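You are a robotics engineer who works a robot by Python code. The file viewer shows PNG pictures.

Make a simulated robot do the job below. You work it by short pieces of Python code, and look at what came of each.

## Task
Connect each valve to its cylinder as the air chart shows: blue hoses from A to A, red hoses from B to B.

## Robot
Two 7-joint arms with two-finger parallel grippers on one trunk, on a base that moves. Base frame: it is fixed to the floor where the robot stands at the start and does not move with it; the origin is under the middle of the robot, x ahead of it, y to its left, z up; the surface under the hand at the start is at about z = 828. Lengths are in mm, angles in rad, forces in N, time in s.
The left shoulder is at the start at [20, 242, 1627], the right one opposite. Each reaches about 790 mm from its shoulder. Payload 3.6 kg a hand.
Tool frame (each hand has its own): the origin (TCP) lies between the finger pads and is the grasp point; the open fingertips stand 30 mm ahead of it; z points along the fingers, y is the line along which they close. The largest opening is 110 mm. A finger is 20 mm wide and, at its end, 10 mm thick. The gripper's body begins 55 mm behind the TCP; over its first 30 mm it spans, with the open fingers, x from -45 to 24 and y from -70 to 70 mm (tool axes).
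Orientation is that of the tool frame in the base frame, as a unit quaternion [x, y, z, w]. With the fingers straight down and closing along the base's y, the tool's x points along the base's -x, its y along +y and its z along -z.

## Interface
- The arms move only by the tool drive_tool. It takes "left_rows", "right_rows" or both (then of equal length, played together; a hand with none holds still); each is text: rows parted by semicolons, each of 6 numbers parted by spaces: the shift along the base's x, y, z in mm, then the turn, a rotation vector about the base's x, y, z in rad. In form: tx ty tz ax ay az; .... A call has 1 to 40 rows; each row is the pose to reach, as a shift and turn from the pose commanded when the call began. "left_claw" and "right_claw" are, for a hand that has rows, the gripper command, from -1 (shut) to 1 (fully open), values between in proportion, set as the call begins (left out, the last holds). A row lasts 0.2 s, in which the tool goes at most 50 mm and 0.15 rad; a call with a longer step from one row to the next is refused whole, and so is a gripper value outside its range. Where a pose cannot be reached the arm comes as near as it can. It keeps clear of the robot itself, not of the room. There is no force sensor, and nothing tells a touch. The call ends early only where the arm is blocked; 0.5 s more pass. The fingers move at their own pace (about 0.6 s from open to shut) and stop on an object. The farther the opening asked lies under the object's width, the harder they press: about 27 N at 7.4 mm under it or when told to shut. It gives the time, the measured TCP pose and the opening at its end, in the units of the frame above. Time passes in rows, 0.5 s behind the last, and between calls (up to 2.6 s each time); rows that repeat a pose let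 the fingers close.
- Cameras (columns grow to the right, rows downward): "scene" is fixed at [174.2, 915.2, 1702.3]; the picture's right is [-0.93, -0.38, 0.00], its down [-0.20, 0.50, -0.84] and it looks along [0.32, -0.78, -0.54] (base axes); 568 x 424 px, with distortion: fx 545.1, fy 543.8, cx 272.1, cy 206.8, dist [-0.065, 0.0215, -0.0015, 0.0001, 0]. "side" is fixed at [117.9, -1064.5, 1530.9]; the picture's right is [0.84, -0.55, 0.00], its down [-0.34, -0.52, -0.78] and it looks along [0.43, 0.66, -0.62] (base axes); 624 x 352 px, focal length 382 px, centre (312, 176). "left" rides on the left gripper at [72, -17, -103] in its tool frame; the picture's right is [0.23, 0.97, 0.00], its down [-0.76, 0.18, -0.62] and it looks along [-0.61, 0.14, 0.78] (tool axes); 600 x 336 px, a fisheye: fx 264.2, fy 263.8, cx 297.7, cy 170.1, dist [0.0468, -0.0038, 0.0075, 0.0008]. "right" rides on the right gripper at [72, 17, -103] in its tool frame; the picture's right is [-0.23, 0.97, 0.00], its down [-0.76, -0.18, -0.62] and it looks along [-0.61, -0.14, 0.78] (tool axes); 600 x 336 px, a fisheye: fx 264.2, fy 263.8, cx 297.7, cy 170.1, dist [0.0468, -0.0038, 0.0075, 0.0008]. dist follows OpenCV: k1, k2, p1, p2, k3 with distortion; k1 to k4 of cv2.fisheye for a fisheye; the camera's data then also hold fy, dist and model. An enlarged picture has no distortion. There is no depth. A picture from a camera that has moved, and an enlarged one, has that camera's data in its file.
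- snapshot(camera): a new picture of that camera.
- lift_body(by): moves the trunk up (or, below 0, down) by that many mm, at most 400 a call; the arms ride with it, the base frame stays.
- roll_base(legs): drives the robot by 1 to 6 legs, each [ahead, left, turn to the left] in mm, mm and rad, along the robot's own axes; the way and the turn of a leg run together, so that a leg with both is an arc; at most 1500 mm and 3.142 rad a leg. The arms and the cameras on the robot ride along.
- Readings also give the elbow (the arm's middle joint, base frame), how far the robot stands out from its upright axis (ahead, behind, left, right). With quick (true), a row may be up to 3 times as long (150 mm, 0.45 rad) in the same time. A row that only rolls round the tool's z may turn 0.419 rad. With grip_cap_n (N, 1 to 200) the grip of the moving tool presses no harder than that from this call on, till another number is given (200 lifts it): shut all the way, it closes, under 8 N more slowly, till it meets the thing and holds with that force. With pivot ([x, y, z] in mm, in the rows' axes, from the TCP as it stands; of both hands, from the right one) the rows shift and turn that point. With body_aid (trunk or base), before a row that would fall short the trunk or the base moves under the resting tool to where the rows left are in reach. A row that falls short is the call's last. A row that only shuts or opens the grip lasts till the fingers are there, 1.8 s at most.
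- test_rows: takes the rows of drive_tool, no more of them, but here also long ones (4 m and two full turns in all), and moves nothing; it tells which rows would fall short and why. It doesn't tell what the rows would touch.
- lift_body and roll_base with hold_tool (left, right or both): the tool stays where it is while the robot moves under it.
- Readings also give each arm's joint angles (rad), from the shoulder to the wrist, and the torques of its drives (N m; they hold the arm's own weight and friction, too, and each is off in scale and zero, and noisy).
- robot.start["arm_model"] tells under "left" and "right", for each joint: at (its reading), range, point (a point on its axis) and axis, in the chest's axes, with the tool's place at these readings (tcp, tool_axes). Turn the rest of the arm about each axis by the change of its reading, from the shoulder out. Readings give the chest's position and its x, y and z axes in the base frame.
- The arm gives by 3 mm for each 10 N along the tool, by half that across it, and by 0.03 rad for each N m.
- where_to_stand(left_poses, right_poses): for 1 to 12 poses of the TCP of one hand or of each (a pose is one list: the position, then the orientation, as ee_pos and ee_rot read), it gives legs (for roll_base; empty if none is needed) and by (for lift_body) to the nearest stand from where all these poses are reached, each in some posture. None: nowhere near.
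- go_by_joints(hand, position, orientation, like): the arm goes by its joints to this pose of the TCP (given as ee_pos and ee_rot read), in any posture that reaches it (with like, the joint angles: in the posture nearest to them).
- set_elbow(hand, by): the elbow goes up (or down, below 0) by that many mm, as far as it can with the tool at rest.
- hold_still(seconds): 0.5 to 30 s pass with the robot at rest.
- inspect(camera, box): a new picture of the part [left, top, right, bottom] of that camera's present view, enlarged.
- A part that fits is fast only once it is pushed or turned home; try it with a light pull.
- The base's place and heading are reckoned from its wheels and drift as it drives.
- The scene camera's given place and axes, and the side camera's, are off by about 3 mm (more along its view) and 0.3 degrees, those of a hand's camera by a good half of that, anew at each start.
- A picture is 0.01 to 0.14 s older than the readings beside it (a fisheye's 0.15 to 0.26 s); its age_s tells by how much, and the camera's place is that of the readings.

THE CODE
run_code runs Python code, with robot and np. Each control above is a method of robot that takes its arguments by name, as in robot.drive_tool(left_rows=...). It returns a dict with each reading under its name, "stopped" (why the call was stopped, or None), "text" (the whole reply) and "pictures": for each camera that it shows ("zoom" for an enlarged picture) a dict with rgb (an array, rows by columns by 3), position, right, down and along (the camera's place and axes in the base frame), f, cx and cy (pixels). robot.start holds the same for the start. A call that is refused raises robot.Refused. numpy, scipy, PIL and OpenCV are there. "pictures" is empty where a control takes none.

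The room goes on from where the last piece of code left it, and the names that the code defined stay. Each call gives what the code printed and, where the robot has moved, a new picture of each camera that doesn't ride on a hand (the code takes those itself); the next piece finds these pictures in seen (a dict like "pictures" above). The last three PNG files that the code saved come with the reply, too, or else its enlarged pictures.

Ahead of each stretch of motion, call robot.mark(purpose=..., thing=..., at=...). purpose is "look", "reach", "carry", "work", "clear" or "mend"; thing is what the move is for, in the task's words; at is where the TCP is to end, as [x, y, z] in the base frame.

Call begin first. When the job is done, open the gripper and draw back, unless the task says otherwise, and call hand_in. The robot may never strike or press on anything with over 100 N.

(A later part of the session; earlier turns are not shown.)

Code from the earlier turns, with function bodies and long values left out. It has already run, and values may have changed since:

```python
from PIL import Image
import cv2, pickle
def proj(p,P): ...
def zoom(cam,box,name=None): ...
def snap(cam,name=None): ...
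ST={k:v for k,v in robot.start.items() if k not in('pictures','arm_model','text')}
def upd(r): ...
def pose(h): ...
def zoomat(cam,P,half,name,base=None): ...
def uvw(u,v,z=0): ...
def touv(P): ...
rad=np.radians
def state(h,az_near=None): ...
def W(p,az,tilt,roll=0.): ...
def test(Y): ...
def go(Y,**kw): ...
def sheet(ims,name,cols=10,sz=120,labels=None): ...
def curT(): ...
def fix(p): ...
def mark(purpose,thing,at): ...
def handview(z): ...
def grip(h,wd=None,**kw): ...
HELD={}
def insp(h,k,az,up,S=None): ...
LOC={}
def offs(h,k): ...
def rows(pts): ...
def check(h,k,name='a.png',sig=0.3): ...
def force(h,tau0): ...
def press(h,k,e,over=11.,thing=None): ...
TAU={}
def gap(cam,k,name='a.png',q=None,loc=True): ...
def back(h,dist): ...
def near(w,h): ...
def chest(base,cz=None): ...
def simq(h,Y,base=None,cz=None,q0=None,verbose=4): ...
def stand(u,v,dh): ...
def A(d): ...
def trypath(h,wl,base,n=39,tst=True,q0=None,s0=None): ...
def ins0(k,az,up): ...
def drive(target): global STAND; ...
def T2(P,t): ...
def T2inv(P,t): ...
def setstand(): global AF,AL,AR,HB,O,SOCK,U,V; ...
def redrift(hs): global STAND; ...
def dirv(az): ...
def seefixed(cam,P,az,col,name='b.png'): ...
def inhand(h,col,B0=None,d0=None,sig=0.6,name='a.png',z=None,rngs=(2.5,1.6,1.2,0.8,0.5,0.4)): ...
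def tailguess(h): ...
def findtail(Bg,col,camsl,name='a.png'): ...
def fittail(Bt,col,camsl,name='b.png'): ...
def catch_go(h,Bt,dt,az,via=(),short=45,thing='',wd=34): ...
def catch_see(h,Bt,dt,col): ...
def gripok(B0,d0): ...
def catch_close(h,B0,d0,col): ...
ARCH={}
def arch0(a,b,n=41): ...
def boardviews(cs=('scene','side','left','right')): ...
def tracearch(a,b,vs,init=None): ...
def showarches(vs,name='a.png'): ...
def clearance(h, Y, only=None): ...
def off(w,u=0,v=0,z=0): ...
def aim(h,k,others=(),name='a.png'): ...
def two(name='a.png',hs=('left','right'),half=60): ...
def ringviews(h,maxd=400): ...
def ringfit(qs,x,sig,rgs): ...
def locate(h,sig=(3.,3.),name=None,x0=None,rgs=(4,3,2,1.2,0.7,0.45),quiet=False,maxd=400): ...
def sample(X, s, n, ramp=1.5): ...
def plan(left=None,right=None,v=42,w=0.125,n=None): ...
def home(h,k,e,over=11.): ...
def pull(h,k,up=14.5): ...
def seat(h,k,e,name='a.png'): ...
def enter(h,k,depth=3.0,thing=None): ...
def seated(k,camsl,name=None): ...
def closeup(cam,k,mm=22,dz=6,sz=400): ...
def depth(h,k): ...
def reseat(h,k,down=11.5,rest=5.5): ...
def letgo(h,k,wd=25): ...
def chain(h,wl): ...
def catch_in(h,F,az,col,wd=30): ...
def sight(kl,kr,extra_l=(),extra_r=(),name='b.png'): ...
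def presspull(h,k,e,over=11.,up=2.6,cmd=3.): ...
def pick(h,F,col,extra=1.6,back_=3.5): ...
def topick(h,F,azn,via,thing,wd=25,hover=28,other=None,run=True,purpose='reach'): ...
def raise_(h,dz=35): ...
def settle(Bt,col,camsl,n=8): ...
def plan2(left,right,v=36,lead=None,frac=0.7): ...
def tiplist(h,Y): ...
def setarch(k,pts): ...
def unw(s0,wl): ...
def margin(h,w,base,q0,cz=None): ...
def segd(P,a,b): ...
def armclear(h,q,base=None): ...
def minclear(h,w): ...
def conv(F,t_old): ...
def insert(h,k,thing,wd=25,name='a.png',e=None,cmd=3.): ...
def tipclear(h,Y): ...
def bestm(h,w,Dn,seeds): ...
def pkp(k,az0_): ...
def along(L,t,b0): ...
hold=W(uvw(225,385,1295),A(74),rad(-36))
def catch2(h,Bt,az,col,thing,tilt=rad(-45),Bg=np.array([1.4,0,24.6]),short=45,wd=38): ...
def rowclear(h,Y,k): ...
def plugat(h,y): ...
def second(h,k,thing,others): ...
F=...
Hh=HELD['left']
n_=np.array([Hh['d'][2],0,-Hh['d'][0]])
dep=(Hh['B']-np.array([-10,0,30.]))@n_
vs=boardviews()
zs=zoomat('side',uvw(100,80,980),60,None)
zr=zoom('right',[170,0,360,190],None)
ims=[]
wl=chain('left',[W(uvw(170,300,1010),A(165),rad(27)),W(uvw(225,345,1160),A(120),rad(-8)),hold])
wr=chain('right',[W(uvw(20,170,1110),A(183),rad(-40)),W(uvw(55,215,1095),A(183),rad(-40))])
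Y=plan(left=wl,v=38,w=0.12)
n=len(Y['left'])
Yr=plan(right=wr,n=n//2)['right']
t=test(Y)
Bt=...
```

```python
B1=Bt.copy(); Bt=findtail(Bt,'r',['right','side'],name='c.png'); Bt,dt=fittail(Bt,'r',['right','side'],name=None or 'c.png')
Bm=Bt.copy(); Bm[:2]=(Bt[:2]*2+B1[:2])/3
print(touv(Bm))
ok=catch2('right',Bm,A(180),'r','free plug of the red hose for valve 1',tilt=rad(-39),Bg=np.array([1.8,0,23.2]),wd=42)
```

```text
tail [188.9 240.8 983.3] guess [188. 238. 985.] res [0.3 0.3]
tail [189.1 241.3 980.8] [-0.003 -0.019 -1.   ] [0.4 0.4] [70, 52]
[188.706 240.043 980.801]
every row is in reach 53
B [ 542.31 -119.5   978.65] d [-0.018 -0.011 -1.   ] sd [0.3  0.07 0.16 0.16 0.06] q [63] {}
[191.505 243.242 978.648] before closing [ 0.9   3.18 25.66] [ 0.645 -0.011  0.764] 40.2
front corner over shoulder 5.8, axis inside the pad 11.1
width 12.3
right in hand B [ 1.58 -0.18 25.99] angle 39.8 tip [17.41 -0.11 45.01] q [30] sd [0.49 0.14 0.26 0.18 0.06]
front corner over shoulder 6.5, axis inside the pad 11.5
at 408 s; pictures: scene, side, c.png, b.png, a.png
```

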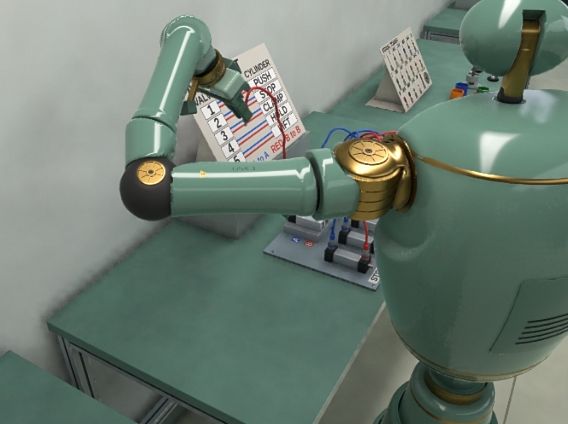

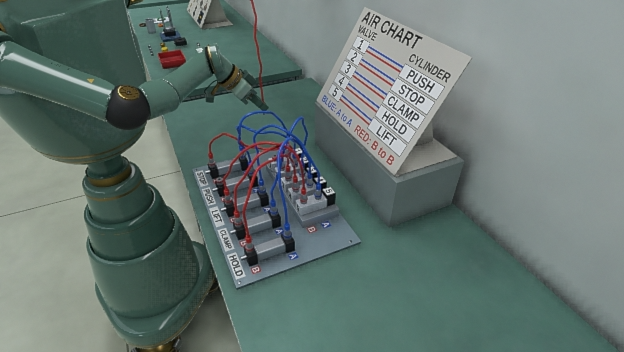

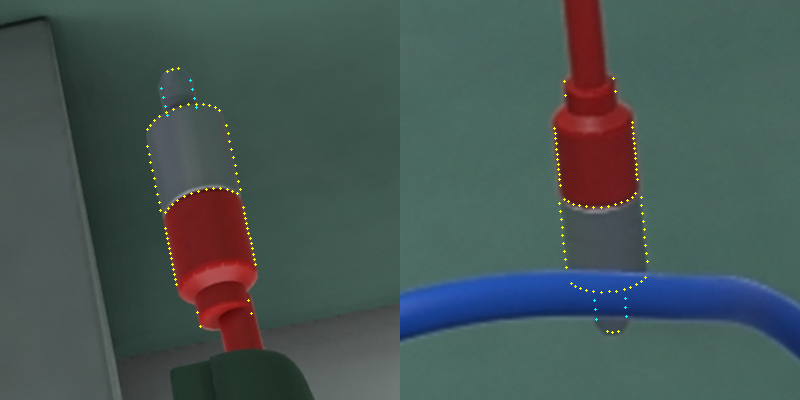

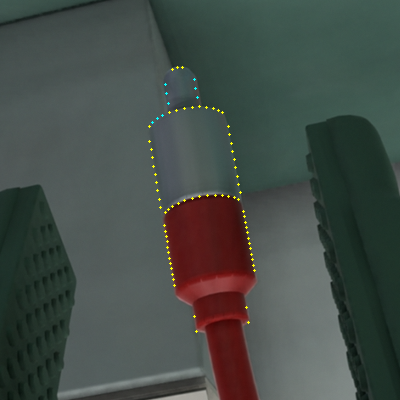

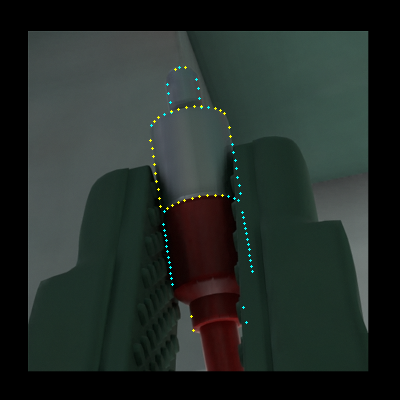

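```python
hl=insp('left','1B',A(82),8); hr=insp('right','PUSH_B',A(181),8); tr=hr[4]
wr=chain('right',[W(uvw(112,208,1070),A(181),tr),W(uvw(8,135,1078),A(181),tr),off(hr,-12,4,75),hr])
wl=chain('left',[W(uvw(215,315,1205),A(77),hl[4]),W(uvw(190,205,1095),A(80),hl[4]),off(hl,5,34,60),off(hl,1,9,18),hl])
Y=plan2(wl,wr,v=32); t=test(Y); print(len(Y['left']),t)
print(tipclear('right',Y['right']),tipclear('left',Y['left'])); 
for h in Y: print({k:v for k,v in clearance(h,Y[h]).items() if int(v.split('(')[0])<60})
print([int(np.linalg.norm((plugat('left',a)-plugat('right',b))[:2])) for a,b in zip(Y['left'],Y['right'])])
Y2={h:np.r_[Y[h],Y[h][-1:]+[0,0,-30,0,0,0]] for h in Y}; print(test(Y2)); o=simq('left',Y['left'],verbose=1); o2=simq('right',Y['right'],verbose=1)
```

```text
17 every row is in reach
[108, 99, 91, 81, 64, 49, 39, 39, 35, 36, 40, 51, 55, 60, 69, 72, 72] [347, 321, 292, 264, 235, 207, 178, 149, 122, 98, 78, 64, 46, 33, 30, 30, 31]
{'2B-STOP_B': '40(row 16,fing) end 40', '2A-STOP_A': '39(row 16,body) end 39', '1A-PUSH_A': '12(row 16,fing) end 12'}
{'2B-STOP_B': '39(row 11,fing) end 56', '2A-STOP_A': '45(row 6,fing) end 88', '1A-PUSH_A': '55(row 9,fing) end 74'}
[127, 119, 115, 116, 125, 136, 148, 161, 175, 186, 192, 194, 190, 183, 174, 169, 168]
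every row is in reach
  0 [ 1.81  1.52 -1.24  1.99  2.68 -1.76  0.03] err 0.1 elbow uvz [ 150.  725. 1308.]
  16 [ 1.19  0.76 -1.6   1.68  1.35 -0.67  0.2 ] err 0.0 elbow uvz [ 204.  517. 1184.]
  max err 0.1 min elbow bend 1.68 max |j5,j6,j7| [2.68 1.76 0.24]
  0 [ 1.16 -0.17 -1.51  1.42  0.95 -1.38  1.29] err 0.1 elbow uvz [-165.   45. 1152.]
  16 [ 0.9   0.6  -1.51  2.04  0.69 -1.19  1.16] err 0.0 elbow uvz [-371.  -81. 1107.]
  max err 0.1 min elbow bend 1.42 max |j5,j6,j7| [1.17 1.69 1.5 ]
at 408 s; pictures: scene, side
```

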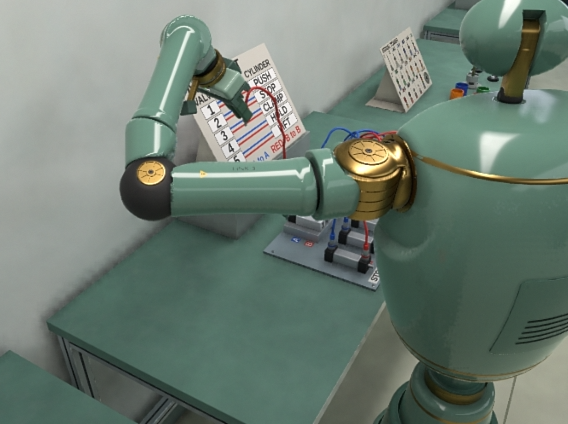

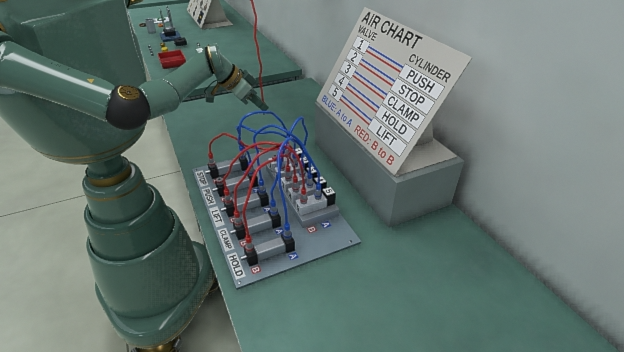

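```python
mark('carry','red hose from valve 1 B to PUSH B',hr); go(Y)
print(ST['left_grip_width'],ST['right_grip_width'])
for h in('left','right'): locate(h,sig=(5,6),rgs=(6,4,3,2,1.2,0.7,0.45))
sight('1B','PUSH_B',extra_l=(),extra_r=('side',)); two(); zoomat('side',uvw(80,80,980),70,'c')
```

```text
11.9 12.3
left rings {'1B': 23, '1A': 22, 'PUSH_A': 23, '2A': 14, 'PUSH_B': 11, 'LIFT_A': 23, 'LIFT_B': 23, 'CLAMP_A': 23, 'CLAMP_B': 15} top 0.73 corr [-1.6 -1.8 -1.9 -2.9 -0.1  0.2] sd [0.05 0.03 0.04]
right rings {'PUSH_B': 23, 'STOP_B': 23, 'LIFT_B': 23, 'CLAMP_B': 23, 'STOP_A': 23, 'LIFT_A': 23, 'CLAMP_A': 16, 'HOLD_B': 23, '4B': 20} top 0.81 corr [ 0.8 -0.5 -2.5 -1.1  0.6  0. ] sd [0.04 0.03 0.02]
left in hand B [-3.71  0.   27.81] angle 40.7 tip [12.42 -0.14 46.58] q [26] sd [0.12 0.57 0.26 0.07 0.18]
left ['right'] B [-3.59 -0.   27.55] angle 40.5 tip [12.47 -0.15 46.38] q [25, 0] sd [0.16 0.81 0.37 0.08 0.25]
  keeping own view
left 1B tip-socket xyz [-1.73  2.34  7.64] toward camera 1.75 sideways 2.32 lean deg [-0.5  0.4]
right in hand B [ 1.35 -0.22 26.42] angle 40.0 tip [17.25 -0.35 45.4 ] q [39] sd [0.41 0.11 0.22 0.15 0.05]
right ['left', 'side'] B [ 1.21 -0.27 26.73] angle 39.9 tip [17.09 -0.42 45.72] q [40, 5, 4] sd [0.1  0.03 0.06 0.11 0.05]
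  keeping own view
right PUSH_B tip-socket xyz [-2.16  2.93  6.84] toward camera 2.50 sideways -2.65 lean deg [-0.3 -0.2]
at 417 s; pictures: scene, side, b.png, a.png, c.png
```

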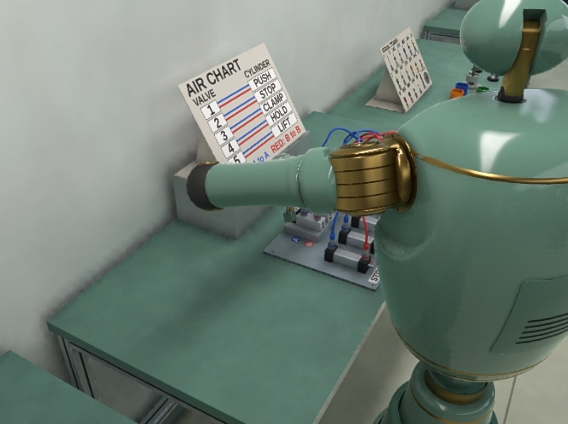

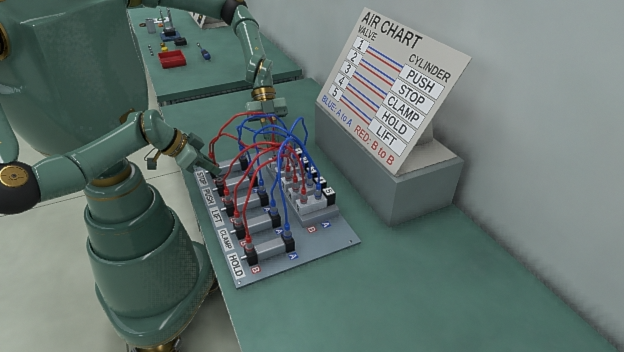

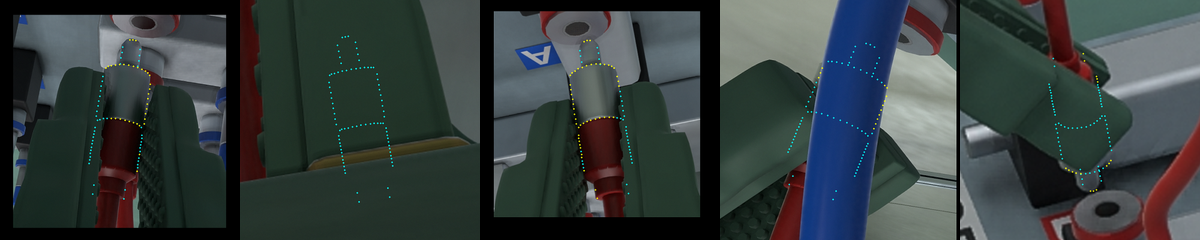

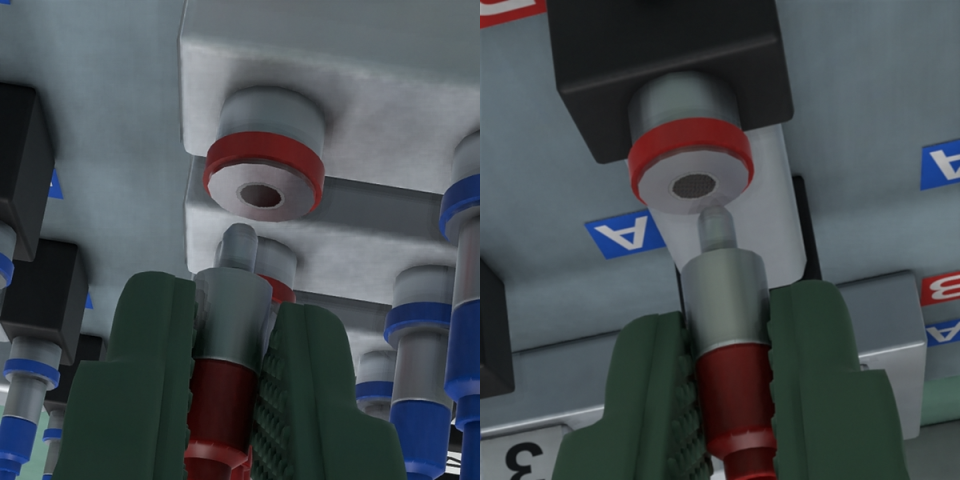

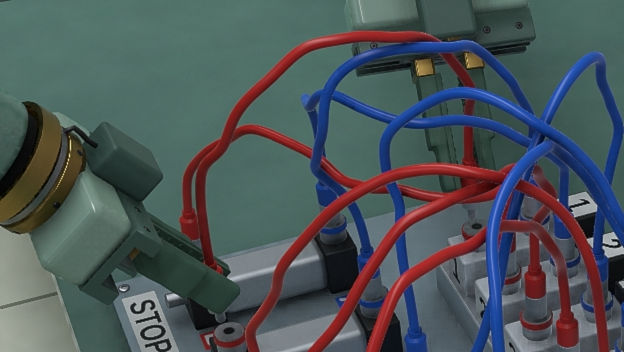

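```python
HELD['right']['tip']=HELD['right']['tip']+[0.06,0,-0.35]; HELD['right']['B']=HELD['right']['B']+[0.15,0,-0.4]
ok=insert('right','PUSH_B','red hose plug into PUSH B')
```

```text
right PUSH_B tip-socket xyz [-2.43  2.96  7.07] toward camera 2.77 sideways -2.65 lean deg [-0.3 -0.2]
right PUSH_B tip-socket xyz [ 0.26 -0.25 -1.85] toward camera -0.29 sideways 0.21 lean deg [-0.3 -0.2]
force [ 0.4 -0.6 -2.5]
right PUSH_B gap -0.12 q [22] sd 0.04
   by hand -0.47 force [-4.3 -2.2 11.3]
right PUSH_B gap 0.46 q [20] sd 0.04
   by hand 0.20 force [-2.9 -2.4  2.3]
right PUSH_B gap 0.42 q [34] sd 0.04
PUSH_B FAST
at 422 s; pictures: scene, side, a.png
```

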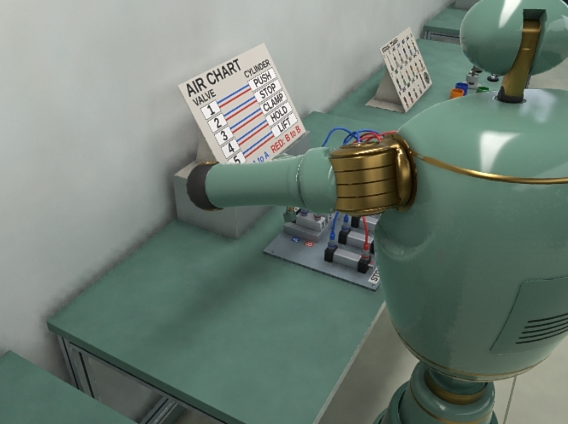

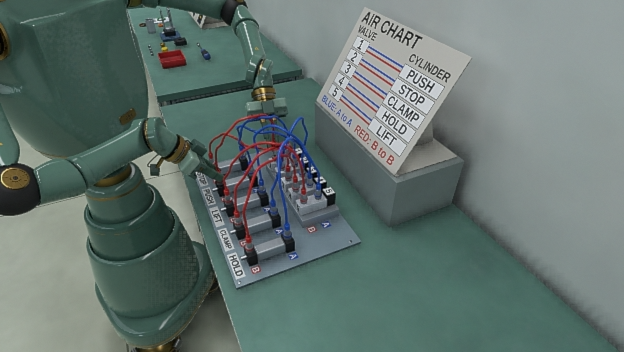

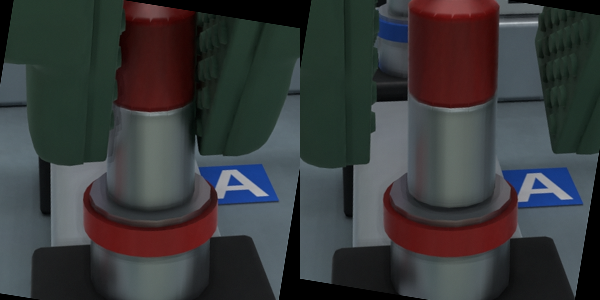

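```python
mark('work','red hose plug into PUSH B',pose('right')[0]-[0,0,0.6]); grip('right'); print(ST['right_grip_width'])
inhand('right','r',B0=np.array([1.5,-0.2,26.0]),d0=np.array([np.sin(rad(40)),0,np.cos(rad(40))]),sig=0.4,name=None); TAU['right']=np.array(ST['right_joint torques'])
g0,g=reseat('right','PUSH_B',8.5,1.6)
if g<0.15:
    letgo('right','PUSH_B',25); gap('right','PUSH_B',name=None)
Image.fromarray(closeup('right','PUSH_B',sz=400)).save('a.png')
```

```text
11.7
right in hand B [ 0.97 -0.17 25.71] angle 39.4 tip [16.67  0.03 44.84] q [30] sd [0.3  0.08 0.16 0.14 0.06]
right PUSH_B gap -0.30 q [21] sd 0.04
   by hand -0.34 force [ 2.2 -0.7 -3.5]
right PUSH_B gap -0.25 q [33] sd 0.03
at 424 s; pictures: scene, side, a.png
```

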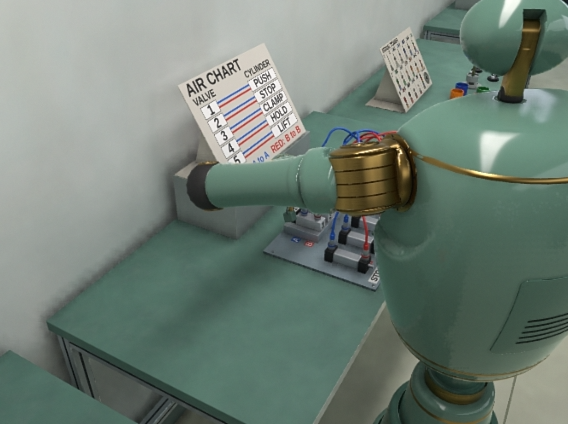

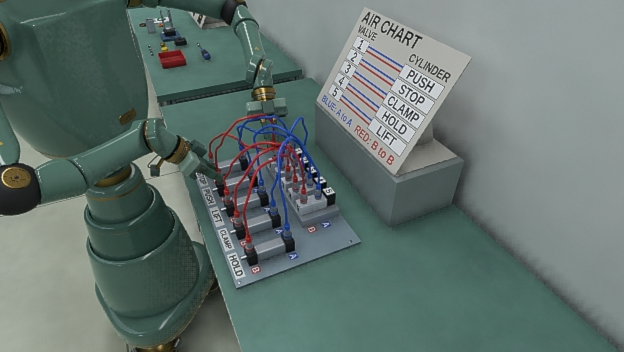

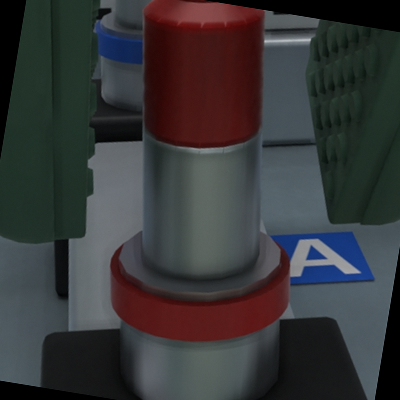

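```python
def insert(h,k,thing,wd=25,name='a.png',e=None,cmd=3.):
    if e is None:
        e=enter(h,k,thing=thing)
        if not(e[2]<-0.2 and np.hypot(*e[:2])<0.9):
            upd(robot.hold_still(seconds=0.5)); locate(h,x0=LOC[h],quiet=True); e=offs(h,k); cmd=float(np.clip(-e[2]+0.6,2,3))
    if not(e[2]<-0.2 and np.hypot(*e[:2])<0.9):
        print('NOT ENTERED'); two(name,hs=(h,),half=45); return False
    g0,g,f=presspull(h,k,e,cmd=cmd,up=2.3); ims=[closeup(h,k,sz=300)]; ok=g0<1.9 and g<2.3
    if ok:
        if g0>0.3: g0,g=reseat(h,k,10.,3.4)
        else: upd(robot.drive_tool(**{h+'_rows':rows([(0,0,-2.7),(0,0,-3.0)])})); g0,g=depth(h,k)
        if g0>0.15 or g>0.3: g0,g=reseat(h,k,7.5,0.5)
        ok=g0<0.6
        if ok: letgo(h,k,wd); gap(h,k,name=None)
        ims.append(closeup(h,k,sz=300))
    Image.fromarray(np.hstack(ims)).save(name); print(k,'FAST' if ok else 'NOT SURE'); return ok
ok=second('left','1B','red hose plug into valve 1 B',['right','scene'])
```

```text
left rings {'1B': 23, '1A': 23, 'PUSH_A': 23, '2A': 14, 'PUSH_B': 11, 'LIFT_A': 23, 'LIFT_B': 23, 'CLAMP_A': 23, 'CLAMP_B': 15} top 0.74 corr [-1.3 -1.  -1.2 -2.8 -0.3  0.2] sd [0.04 0.03 0.04]
left in hand B [-3.78 -0.02 27.97] angle 40.6 tip [12.31 -0.16 46.78] q [24] sd [0.13 0.58 0.27 0.08 0.19]
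left ['right', 'scene'] B [-3.27 -0.03 26.9 ] angle 39.8 tip [12.57 -0.17 45.92] q [23, 0, 3] sd [0.13 0.73 0.33 0.08 0.22]
[12.416 -0.136 46.581] [12.566 -0.173 45.921]
front corner over shoulder 4.3, axis inside the pad 6.3
left 1B tip-socket xyz [-1.62  2.13  7.39] toward camera 1.58 sideways 2.16 lean deg [-0.5  0.3]
left 1B tip-socket xyz [ 0.14  0.38 -2.06] toward camera 0.40 sideways -0.03 lean deg [-0.5  0.2]
force [-0.8 -1.4 -4. ]
left 1B gap 0.13 q [9] sd 0.04
   by hand 0.16 force [0.5 0.5 6.3]
left 1B gap 0.24 q [10] sd 0.04
   by hand 0.20 force [ 0.7 -1.4  0.9]
left 1B gap -0.12 q [10] sd 0.04
   by hand 0.06 force [ 0.1 -4.6 -3.1]
left 1B gap -0.17 q [35] sd 0.03
1B FAST
at 430 s; pictures: scene, side, b.png, a.png
```

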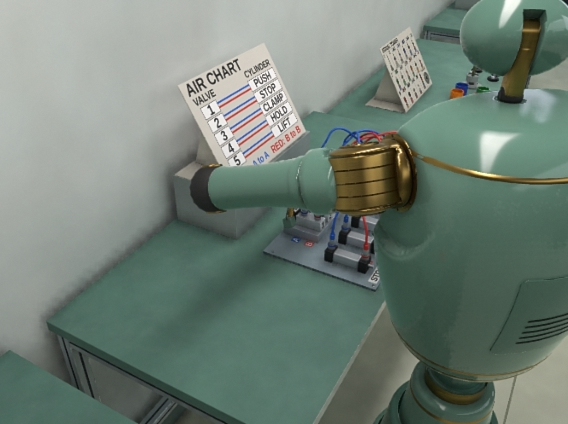

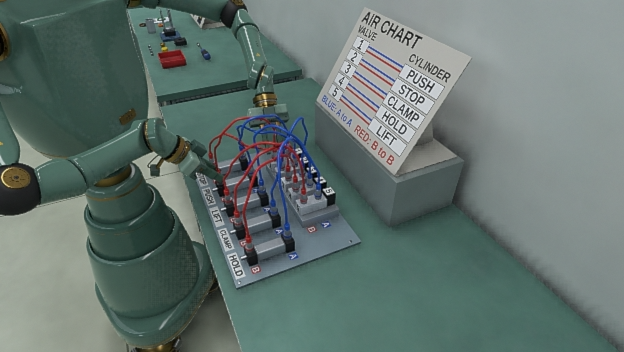

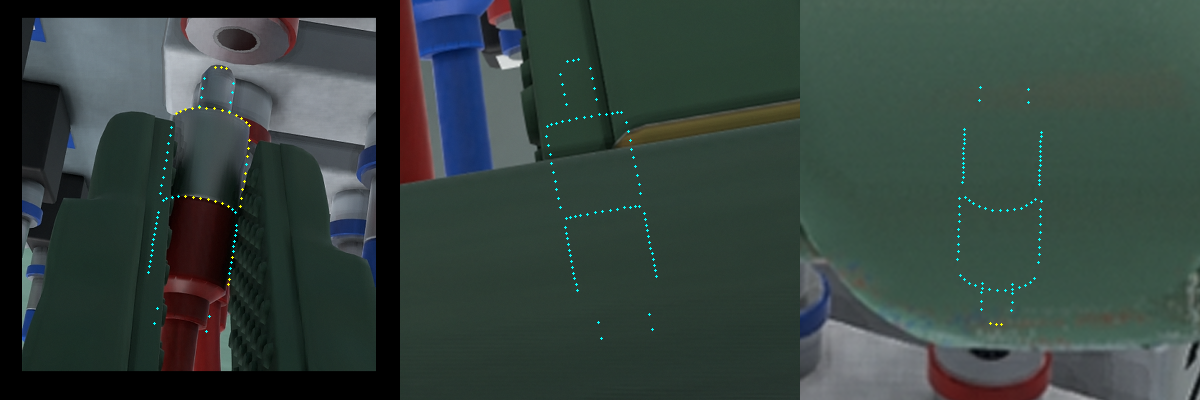

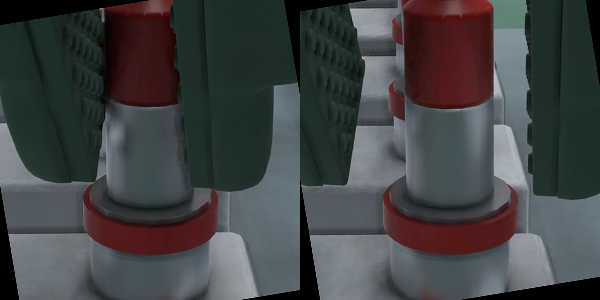

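```python
vs=boardviews(); P=tracearch('1B','PUSH_B',vs); print(np.array([touv(p) for p in P[::5]]).round().astype(int).tolist())
pre={}
for h,ks in (('left',['1A','2A','2B','PUSH_A','LIFT_A','CLAMP_A']),('right',['STOP_B','LIFT_B','CLAMP_B','STOP_A','HOLD_B','LIFT_A'])):
    locate(h,x0=LOC[h],quiet=True)
    for k in ks: pre[h+' '+k]=closeup(h,k,sz=200)
sheet(list(pre.values()),'a.png',cols=6,sz=200,labels=list(pre))
wl0=chain('left',[back('left',70),W(uvw(245,300,1020),A(62),rad(-32))])
for end in (W(uvw(-125,0,1030),A(200),rad(-28)),W(uvw(-115,-20,1030),A(205),rad(-30)),W(uvw(-100,-20,1040),A(205),rad(-25))):
    wr0=chain('right',[back('right',55),end]); Y=plan(left=wl0,right=wr0); print(test(Y),minclear('left',Y['left'][-1]),minclear('right',Y['right'][-1]),[minclear('right',y) for y in Y['right']]); o=simq('right',Y['right'],verbose=1)
```

```text
[[168, 100, 930], [166, 87, 977], [153, 69, 1020], [125, 48, 1054], [80, 47, 1068], [38, 58, 1047], [12, 69, 1008], [0, 81, 961], [0, 88, 911]]
every row is in reach 174 105 [-2, 12, 38, 64, 89, 99, 104, 105]
  0 [ 0.89  0.62 -1.53  2.03  0.66 -1.13  1.15] err 0.1 elbow uvz [-377.  -80. 1109.]
  7 [ 1.29  1.09 -1.54  2.28  1.52 -1.15  0.45] err 0.0 elbow uvz [-477. -132. 1237.]
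  max err 0.1 min elbow bend 2.03 max |j5,j6,j7| [1.52 1.24 1.18]
every row is in reach 174 94 [-2, 15, 41, 67, 82, 89, 94, 94]
  0 [ 0.89  0.62 -1.53  2.04  0.66 -1.14  1.15] err 0.2 elbow uvz [-377.  -80. 1109.]
  7 [ 1.33  1.1  -1.57  2.18  1.63 -1.06  0.19] err 0.1 elbow uvz [-477. -133. 1242.]
  max err 0.2 min elbow bend 2.04 max |j5,j6,j7| [1.63 1.22 1.18]
every row is in reach 174 84 [-2, 12, 34, 55, 73, 78, 82, 84, 84]
  0 [ 0.88  0.62 -1.53  2.03  0.66 -1.13  1.15] err 0.1 elbow uvz [-377.  -80. 1109.]
  8 [ 1.37  1.01 -1.54  2.14  1.71 -1.23  0.29] err 0.0 elbow uvz [-448. -138. 1244.]
  max err 0.1 min elbow bend 2.03 max |j5,j6,j7| [1.71 1.24 1.18]
at 430 s; pictures: scene, side, a.png
```

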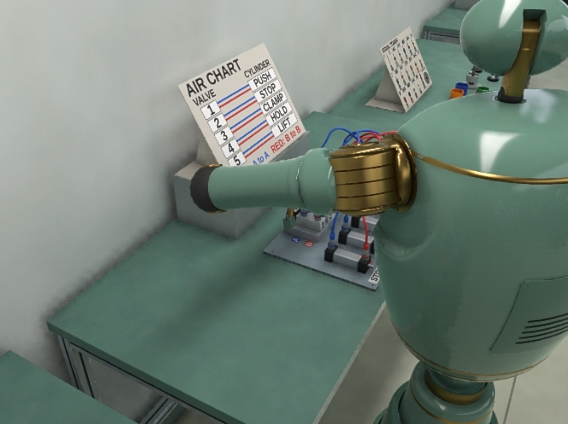

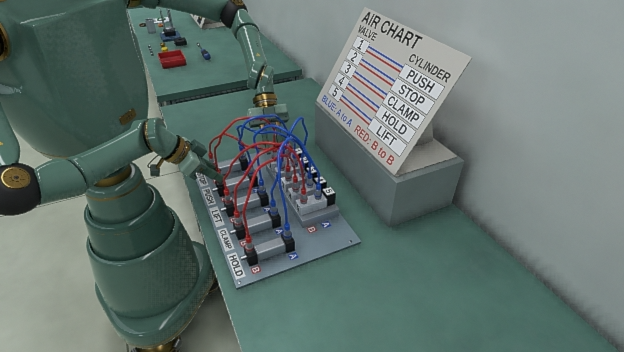

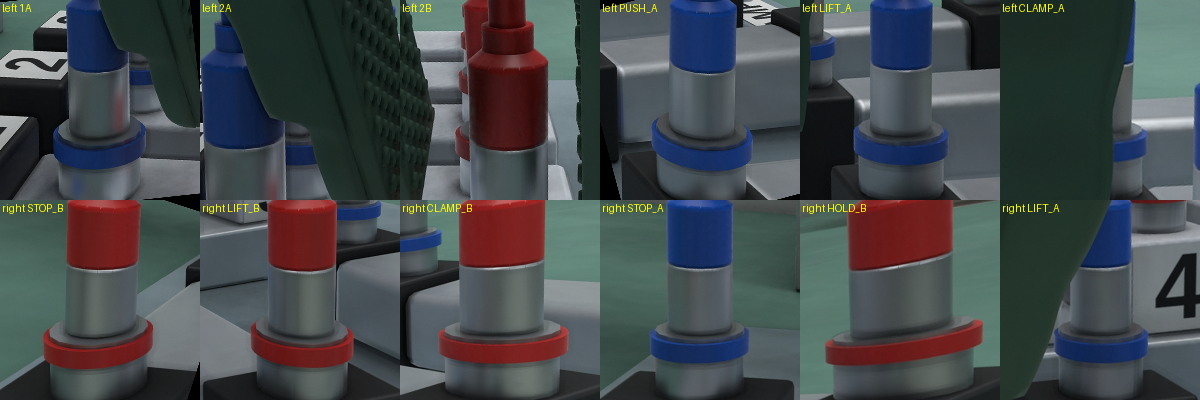

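```python
endl=W(uvw(250,305,1020),A(62),rad(-32)); endr=W(uvw(-130,0,1030),A(200),rad(-28))
Y=plan(left=chain('left',[back('left',70),endl]),right=chain('right',[back('right',60),endr])); n=len(Y['left']); print(n,[minclear('left',y) for y in Y['left']],[minclear('right',y) for y in Y['right']])
mark('clear','connected hoses',endl)
r=go(plan(left=chain('left',[back('left',85)]),right=chain('right',[back('right',70)]),n=4))
if not r['stopped']:
    Y=plan(left=chain('left',[endl]),right=chain('right',[endr])); t=test(Y); print(t,minclear('left',Y['left']),minclear('right',Y['right']))
    if t.startswith('every'): go(Y,left_claw=1.0,right_claw=1.0)
print(ST['left_grip_width'],ST['right_grip_width'])
Image.fromarray(np.hstack([np.asarray(snap(h)['rgb']).astype(np.uint8) for h in('left','right')])).save('b.png')
```

```text
9 [1, 17, 46, 78, 103, 134, 164, 178, 181] [-2, 9, 30, 53, 76, 95, 104, 109, 110]
every row is in reach 58 31
109.9 109.7
at 433 s; pictures: scene, side, b.png
```

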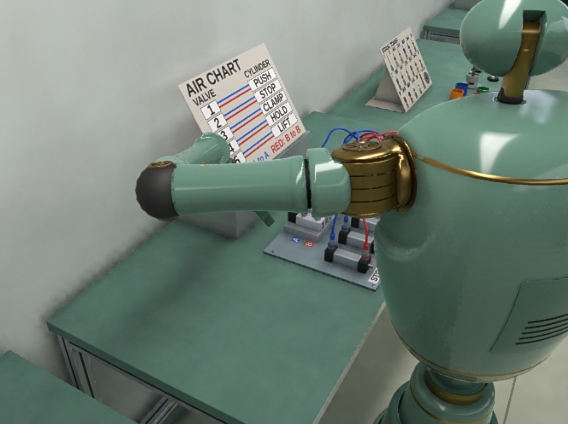

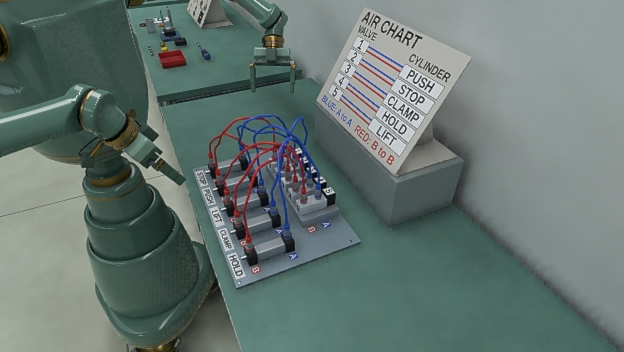

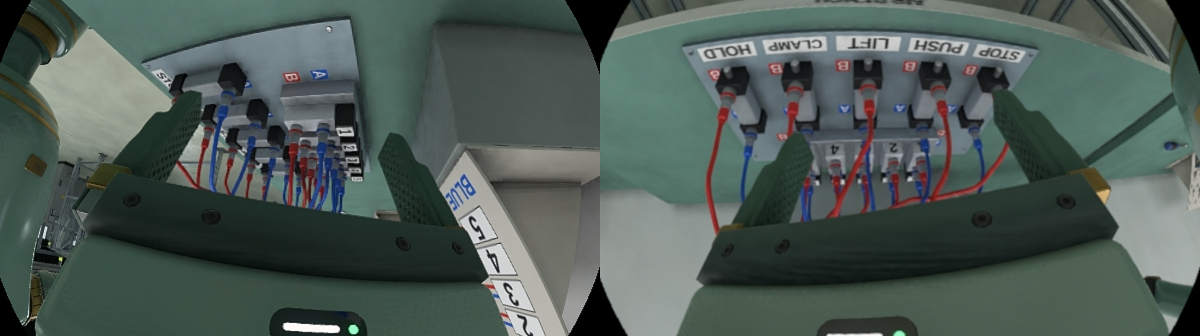

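```python
upd(robot.hold_still(seconds=1.0))
for h in('left','right'): locate(h,sig=(4,4),rgs=(5,3,2,1.2,0.7,0.45),maxd=520)
keys=[n+s for s in 'AB' for n in '12345']+[n+'_'+s for s in 'AB' for n in('PUSH','STOP','CLAMP','HOLD','LIFT')]
for cam,nm in (('left','a.png'),('right','b.png'),('side','c.png')):
    ims=[]
    for k in keys:
        try: ims.append(closeup(cam,k,mm=20,dz=7,sz=220))
        except Exception as e: ims.append(np.zeros((220,220,3),np.uint8))
    sheet(ims,nm,cols=5,sz=220,labels=[cam+' '+k for k in keys])
```

```text
left rings {'STOP_A': 23, '1A': 21, '1B': 22, '2A': 13, '2B': 18, 'PUSH_A': 23, '3A': 15, '3B': 17, 'PUSH_B': 23} top 0.59 corr [-0.9  0.2 -1.6 -1.2  0.   0.7] sd [0.11 0.09 0.06]
right rings {'LIFT_B': 23, 'CLAMP_B': 23, 'PUSH_B': 23, 'HOLD_B': 22, 'LIFT_A': 14, 'CLAMP_A': 20, 'PUSH_A': 23, 'HOLD_A': 23, 'STOP_A': 22} top 0.92 corr [-0.5 -0.1 -2.6 -1.4  1.7 -0.9] sd [0.08 0.08 0.03]
at 434 s; pictures: scene, side, a.png, b.png, c.png
```

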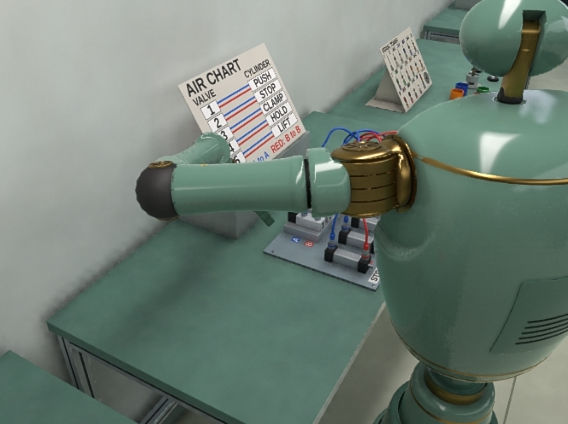

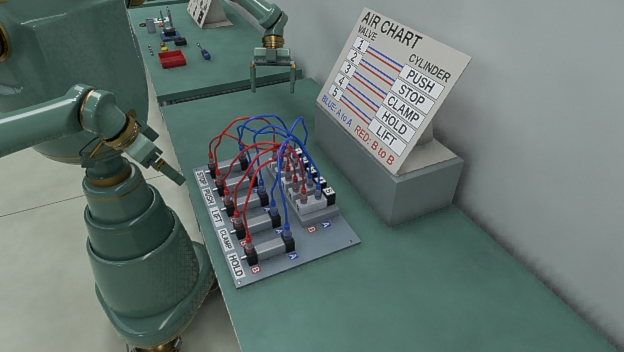

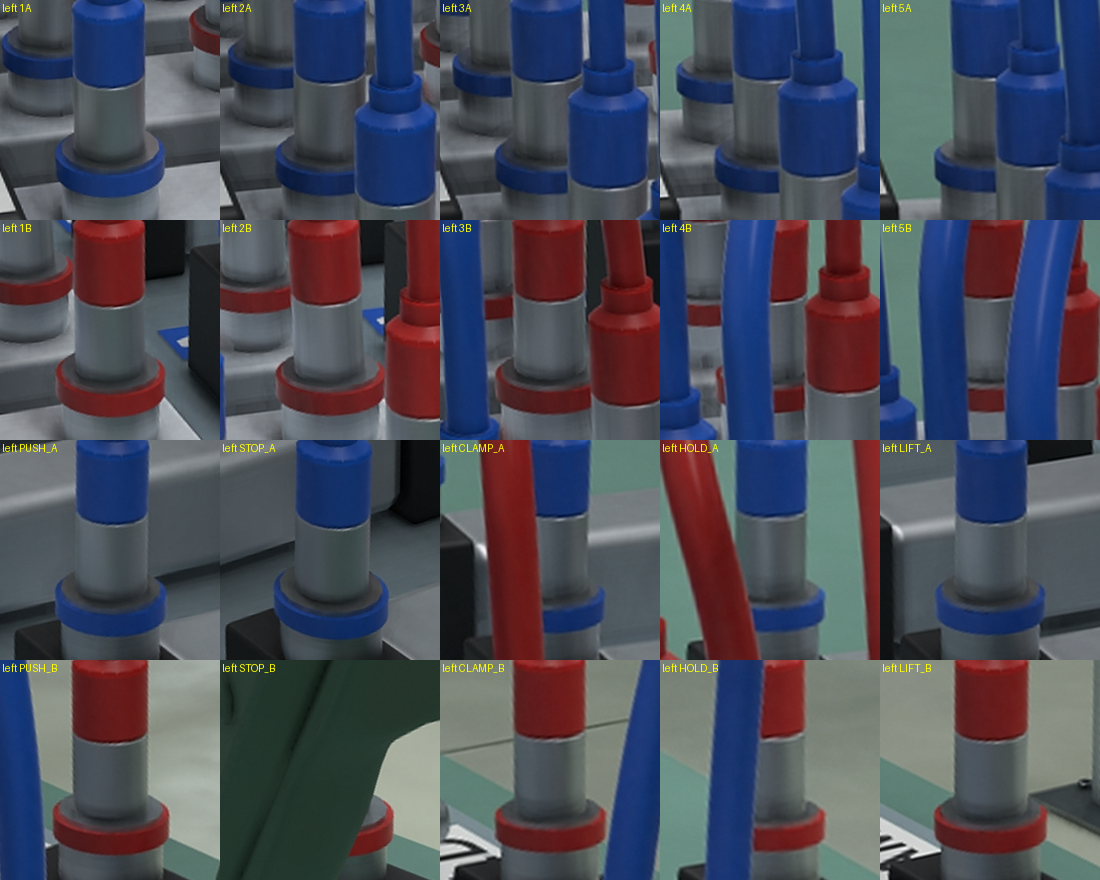

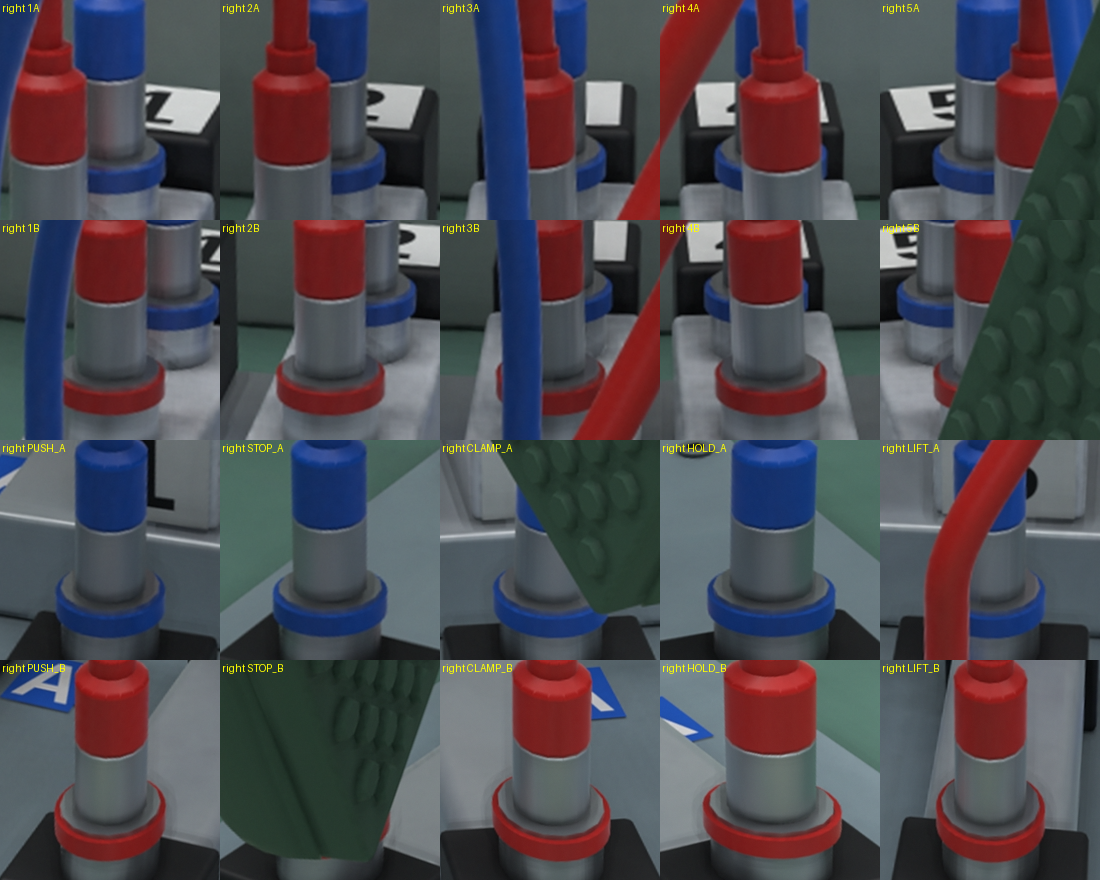

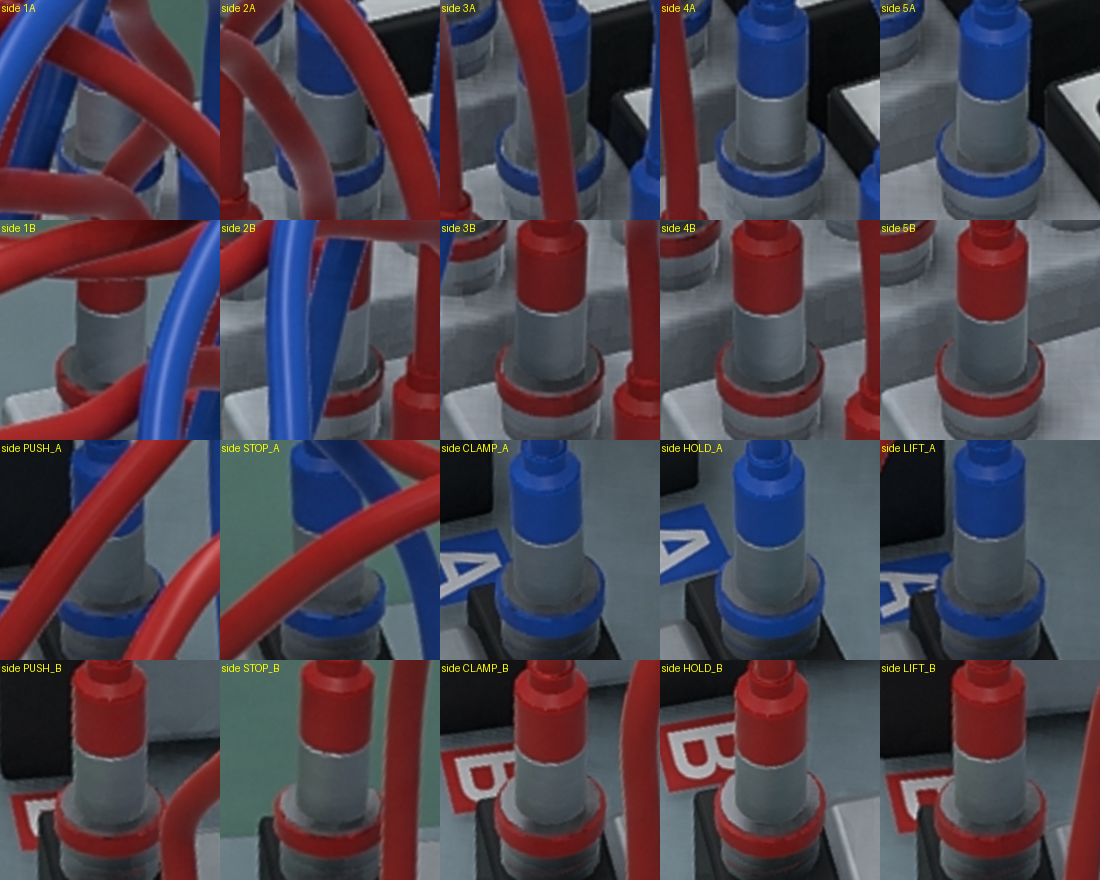

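```python
best={'1A':'left','2A':'left','3A':'left','4A':'side','5A':'side','1B':'left','2B':'right','3B':'left','4B':'right','5B':'side','PUSH_A':'right','STOP_A':'right','CLAMP_A':'side','HOLD_A':'right','LIFT_A':'left','PUSH_B':'right','STOP_B':'side','CLAMP_B':'right','HOLD_B':'right','LIFT_B':'right'}
for k,c in best.items(): gap(c,k,name=None,loc=False)
for k,cs in (('2B',['left','right']),('STOP_B',['side','scene']),('STOP_A',['left','right']),('PUSH_A',['left','right'])): seated(k,cs)
zoom('side',[280,0,520,200],'a'); zoom('side',[170,100,380,290],'b')
```

```text
left 1A gap -0.25 q [28] sd 0.05
left 2A gap 0.20 q [33] sd 0.05
left 3A gap -0.06 q [6] sd 0.06
side 4A gap -0.03 q [17] sd 0.12
side 5A gap -0.09 q [5] sd 0.13
left 1B gap -0.18 q [30] sd 0.05
right 2B gap 0.80 q [37] sd 0.05
left 3B gap 0.00 q [27] sd 0.05
right 4B gap -0.00 q [4] sd 0.07
side 5B gap -0.15 q [29] sd 0.12
right PUSH_A gap -0.38 q [37] sd 0.05
right STOP_A gap -0.34 q [37] sd 0.05
side CLAMP_A gap -0.61 q [4] sd 0.13
right HOLD_A gap -0.04 q [23] sd 0.05
left LIFT_A gap -0.15 q [37] sd 0.05
right PUSH_B gap -0.24 q [37] sd 0.05
side STOP_B gap 0.24 q [3] sd 0.14
right CLAMP_B gap 0.25 q [37] sd 0.05
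right HOLD_B gap 0.14 q [37] sd 0.05
right LIFT_B gap -0.10 q [37] sd 0.05
2B gap 0.15 lean [-2.7 -0.5] q [52, 55] sd 0.03
STOP_B gap 0.10 lean [-2.3  0.4] q [39, 42] sd 0.07
STOP_A gap 0.05 lean [1.4 0.1] q [56, 48] sd 0.03
PUSH_A gap -0.04 lean [1.  0.6] q [56, 55] sd 0.03
at 434 s; pictures: a.png, b.png
```

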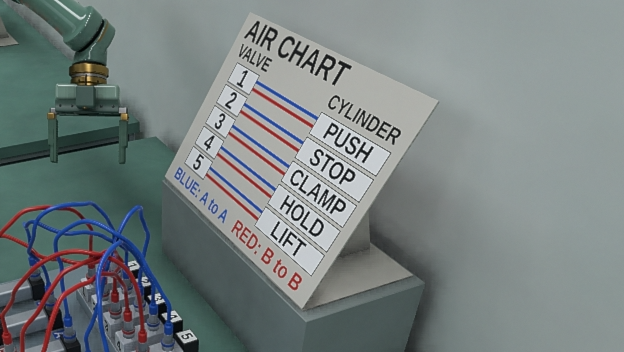

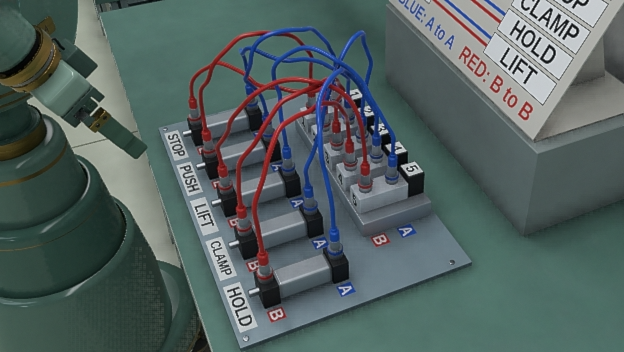

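```python
upd(robot.hold_still(seconds=12))
for h in('left','right'): locate(h,x0=LOC[h],quiet=True,maxd=520)
for k,cs in (('2B',['left','right']),('STOP_B',['side','scene']),('STOP_A',['left','right']),('PUSH_A',['left','right']),('1B',['left','right']),('PUSH_B',['left','right']),('CLAMP_B',['left','right'])): seated(k,cs)
Image.fromarray(np.hstack([closeup('left','2B',sz=300),closeup('right','2B',sz=300),closeup('scene','STOP_B',sz=300),closeup('side','STOP_B',sz=300)])).save('a.png')
```

```text
2B gap 0.14 lean [-2.8 -0.5] q [50, 54] sd 0.03
STOP_B gap 0.11 lean [-2.3  0.4] q [39, 40] sd 0.07
STOP_A gap 0.05 lean [1.4 0. ] q [57, 48] sd 0.03
PUSH_A gap -0.04 lean [1.  0.6] q [55, 56] sd 0.03
1B gap -0.08 lean [-0.8  0.1] q [42, 48] sd 0.03
PUSH_B gap -0.08 lean [0.5 0.7] q [50, 47] sd 0.03
CLAMP_B gap 0.03 lean [-0.1  0.3] q [51, 50] sd 0.03
at 446 s; pictures: scene, side, a.png
```

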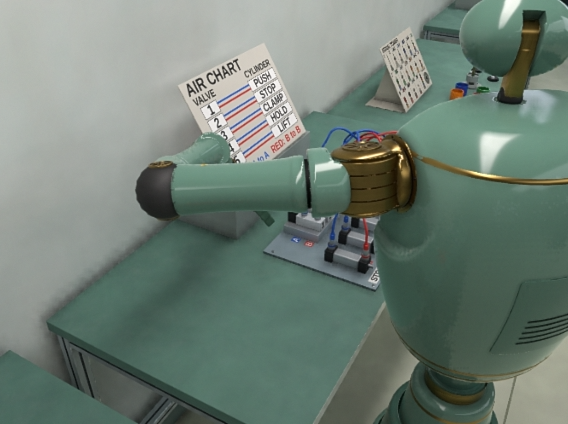

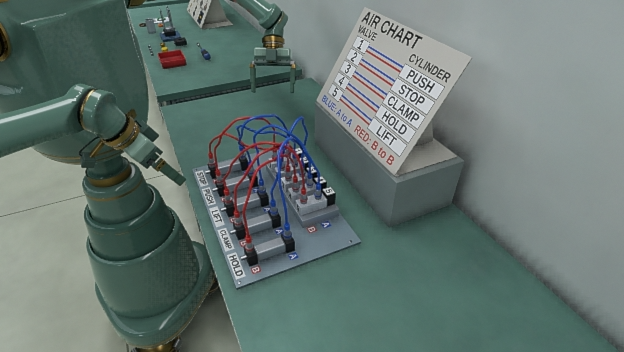

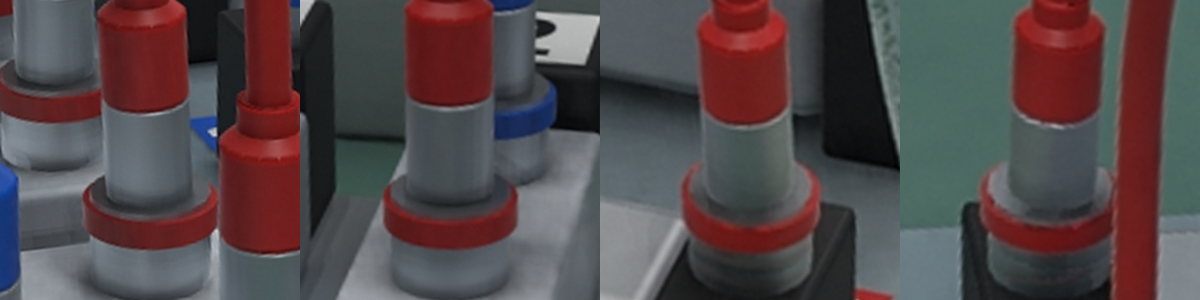

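Request:
hand_in()

```text
Handed in.
```

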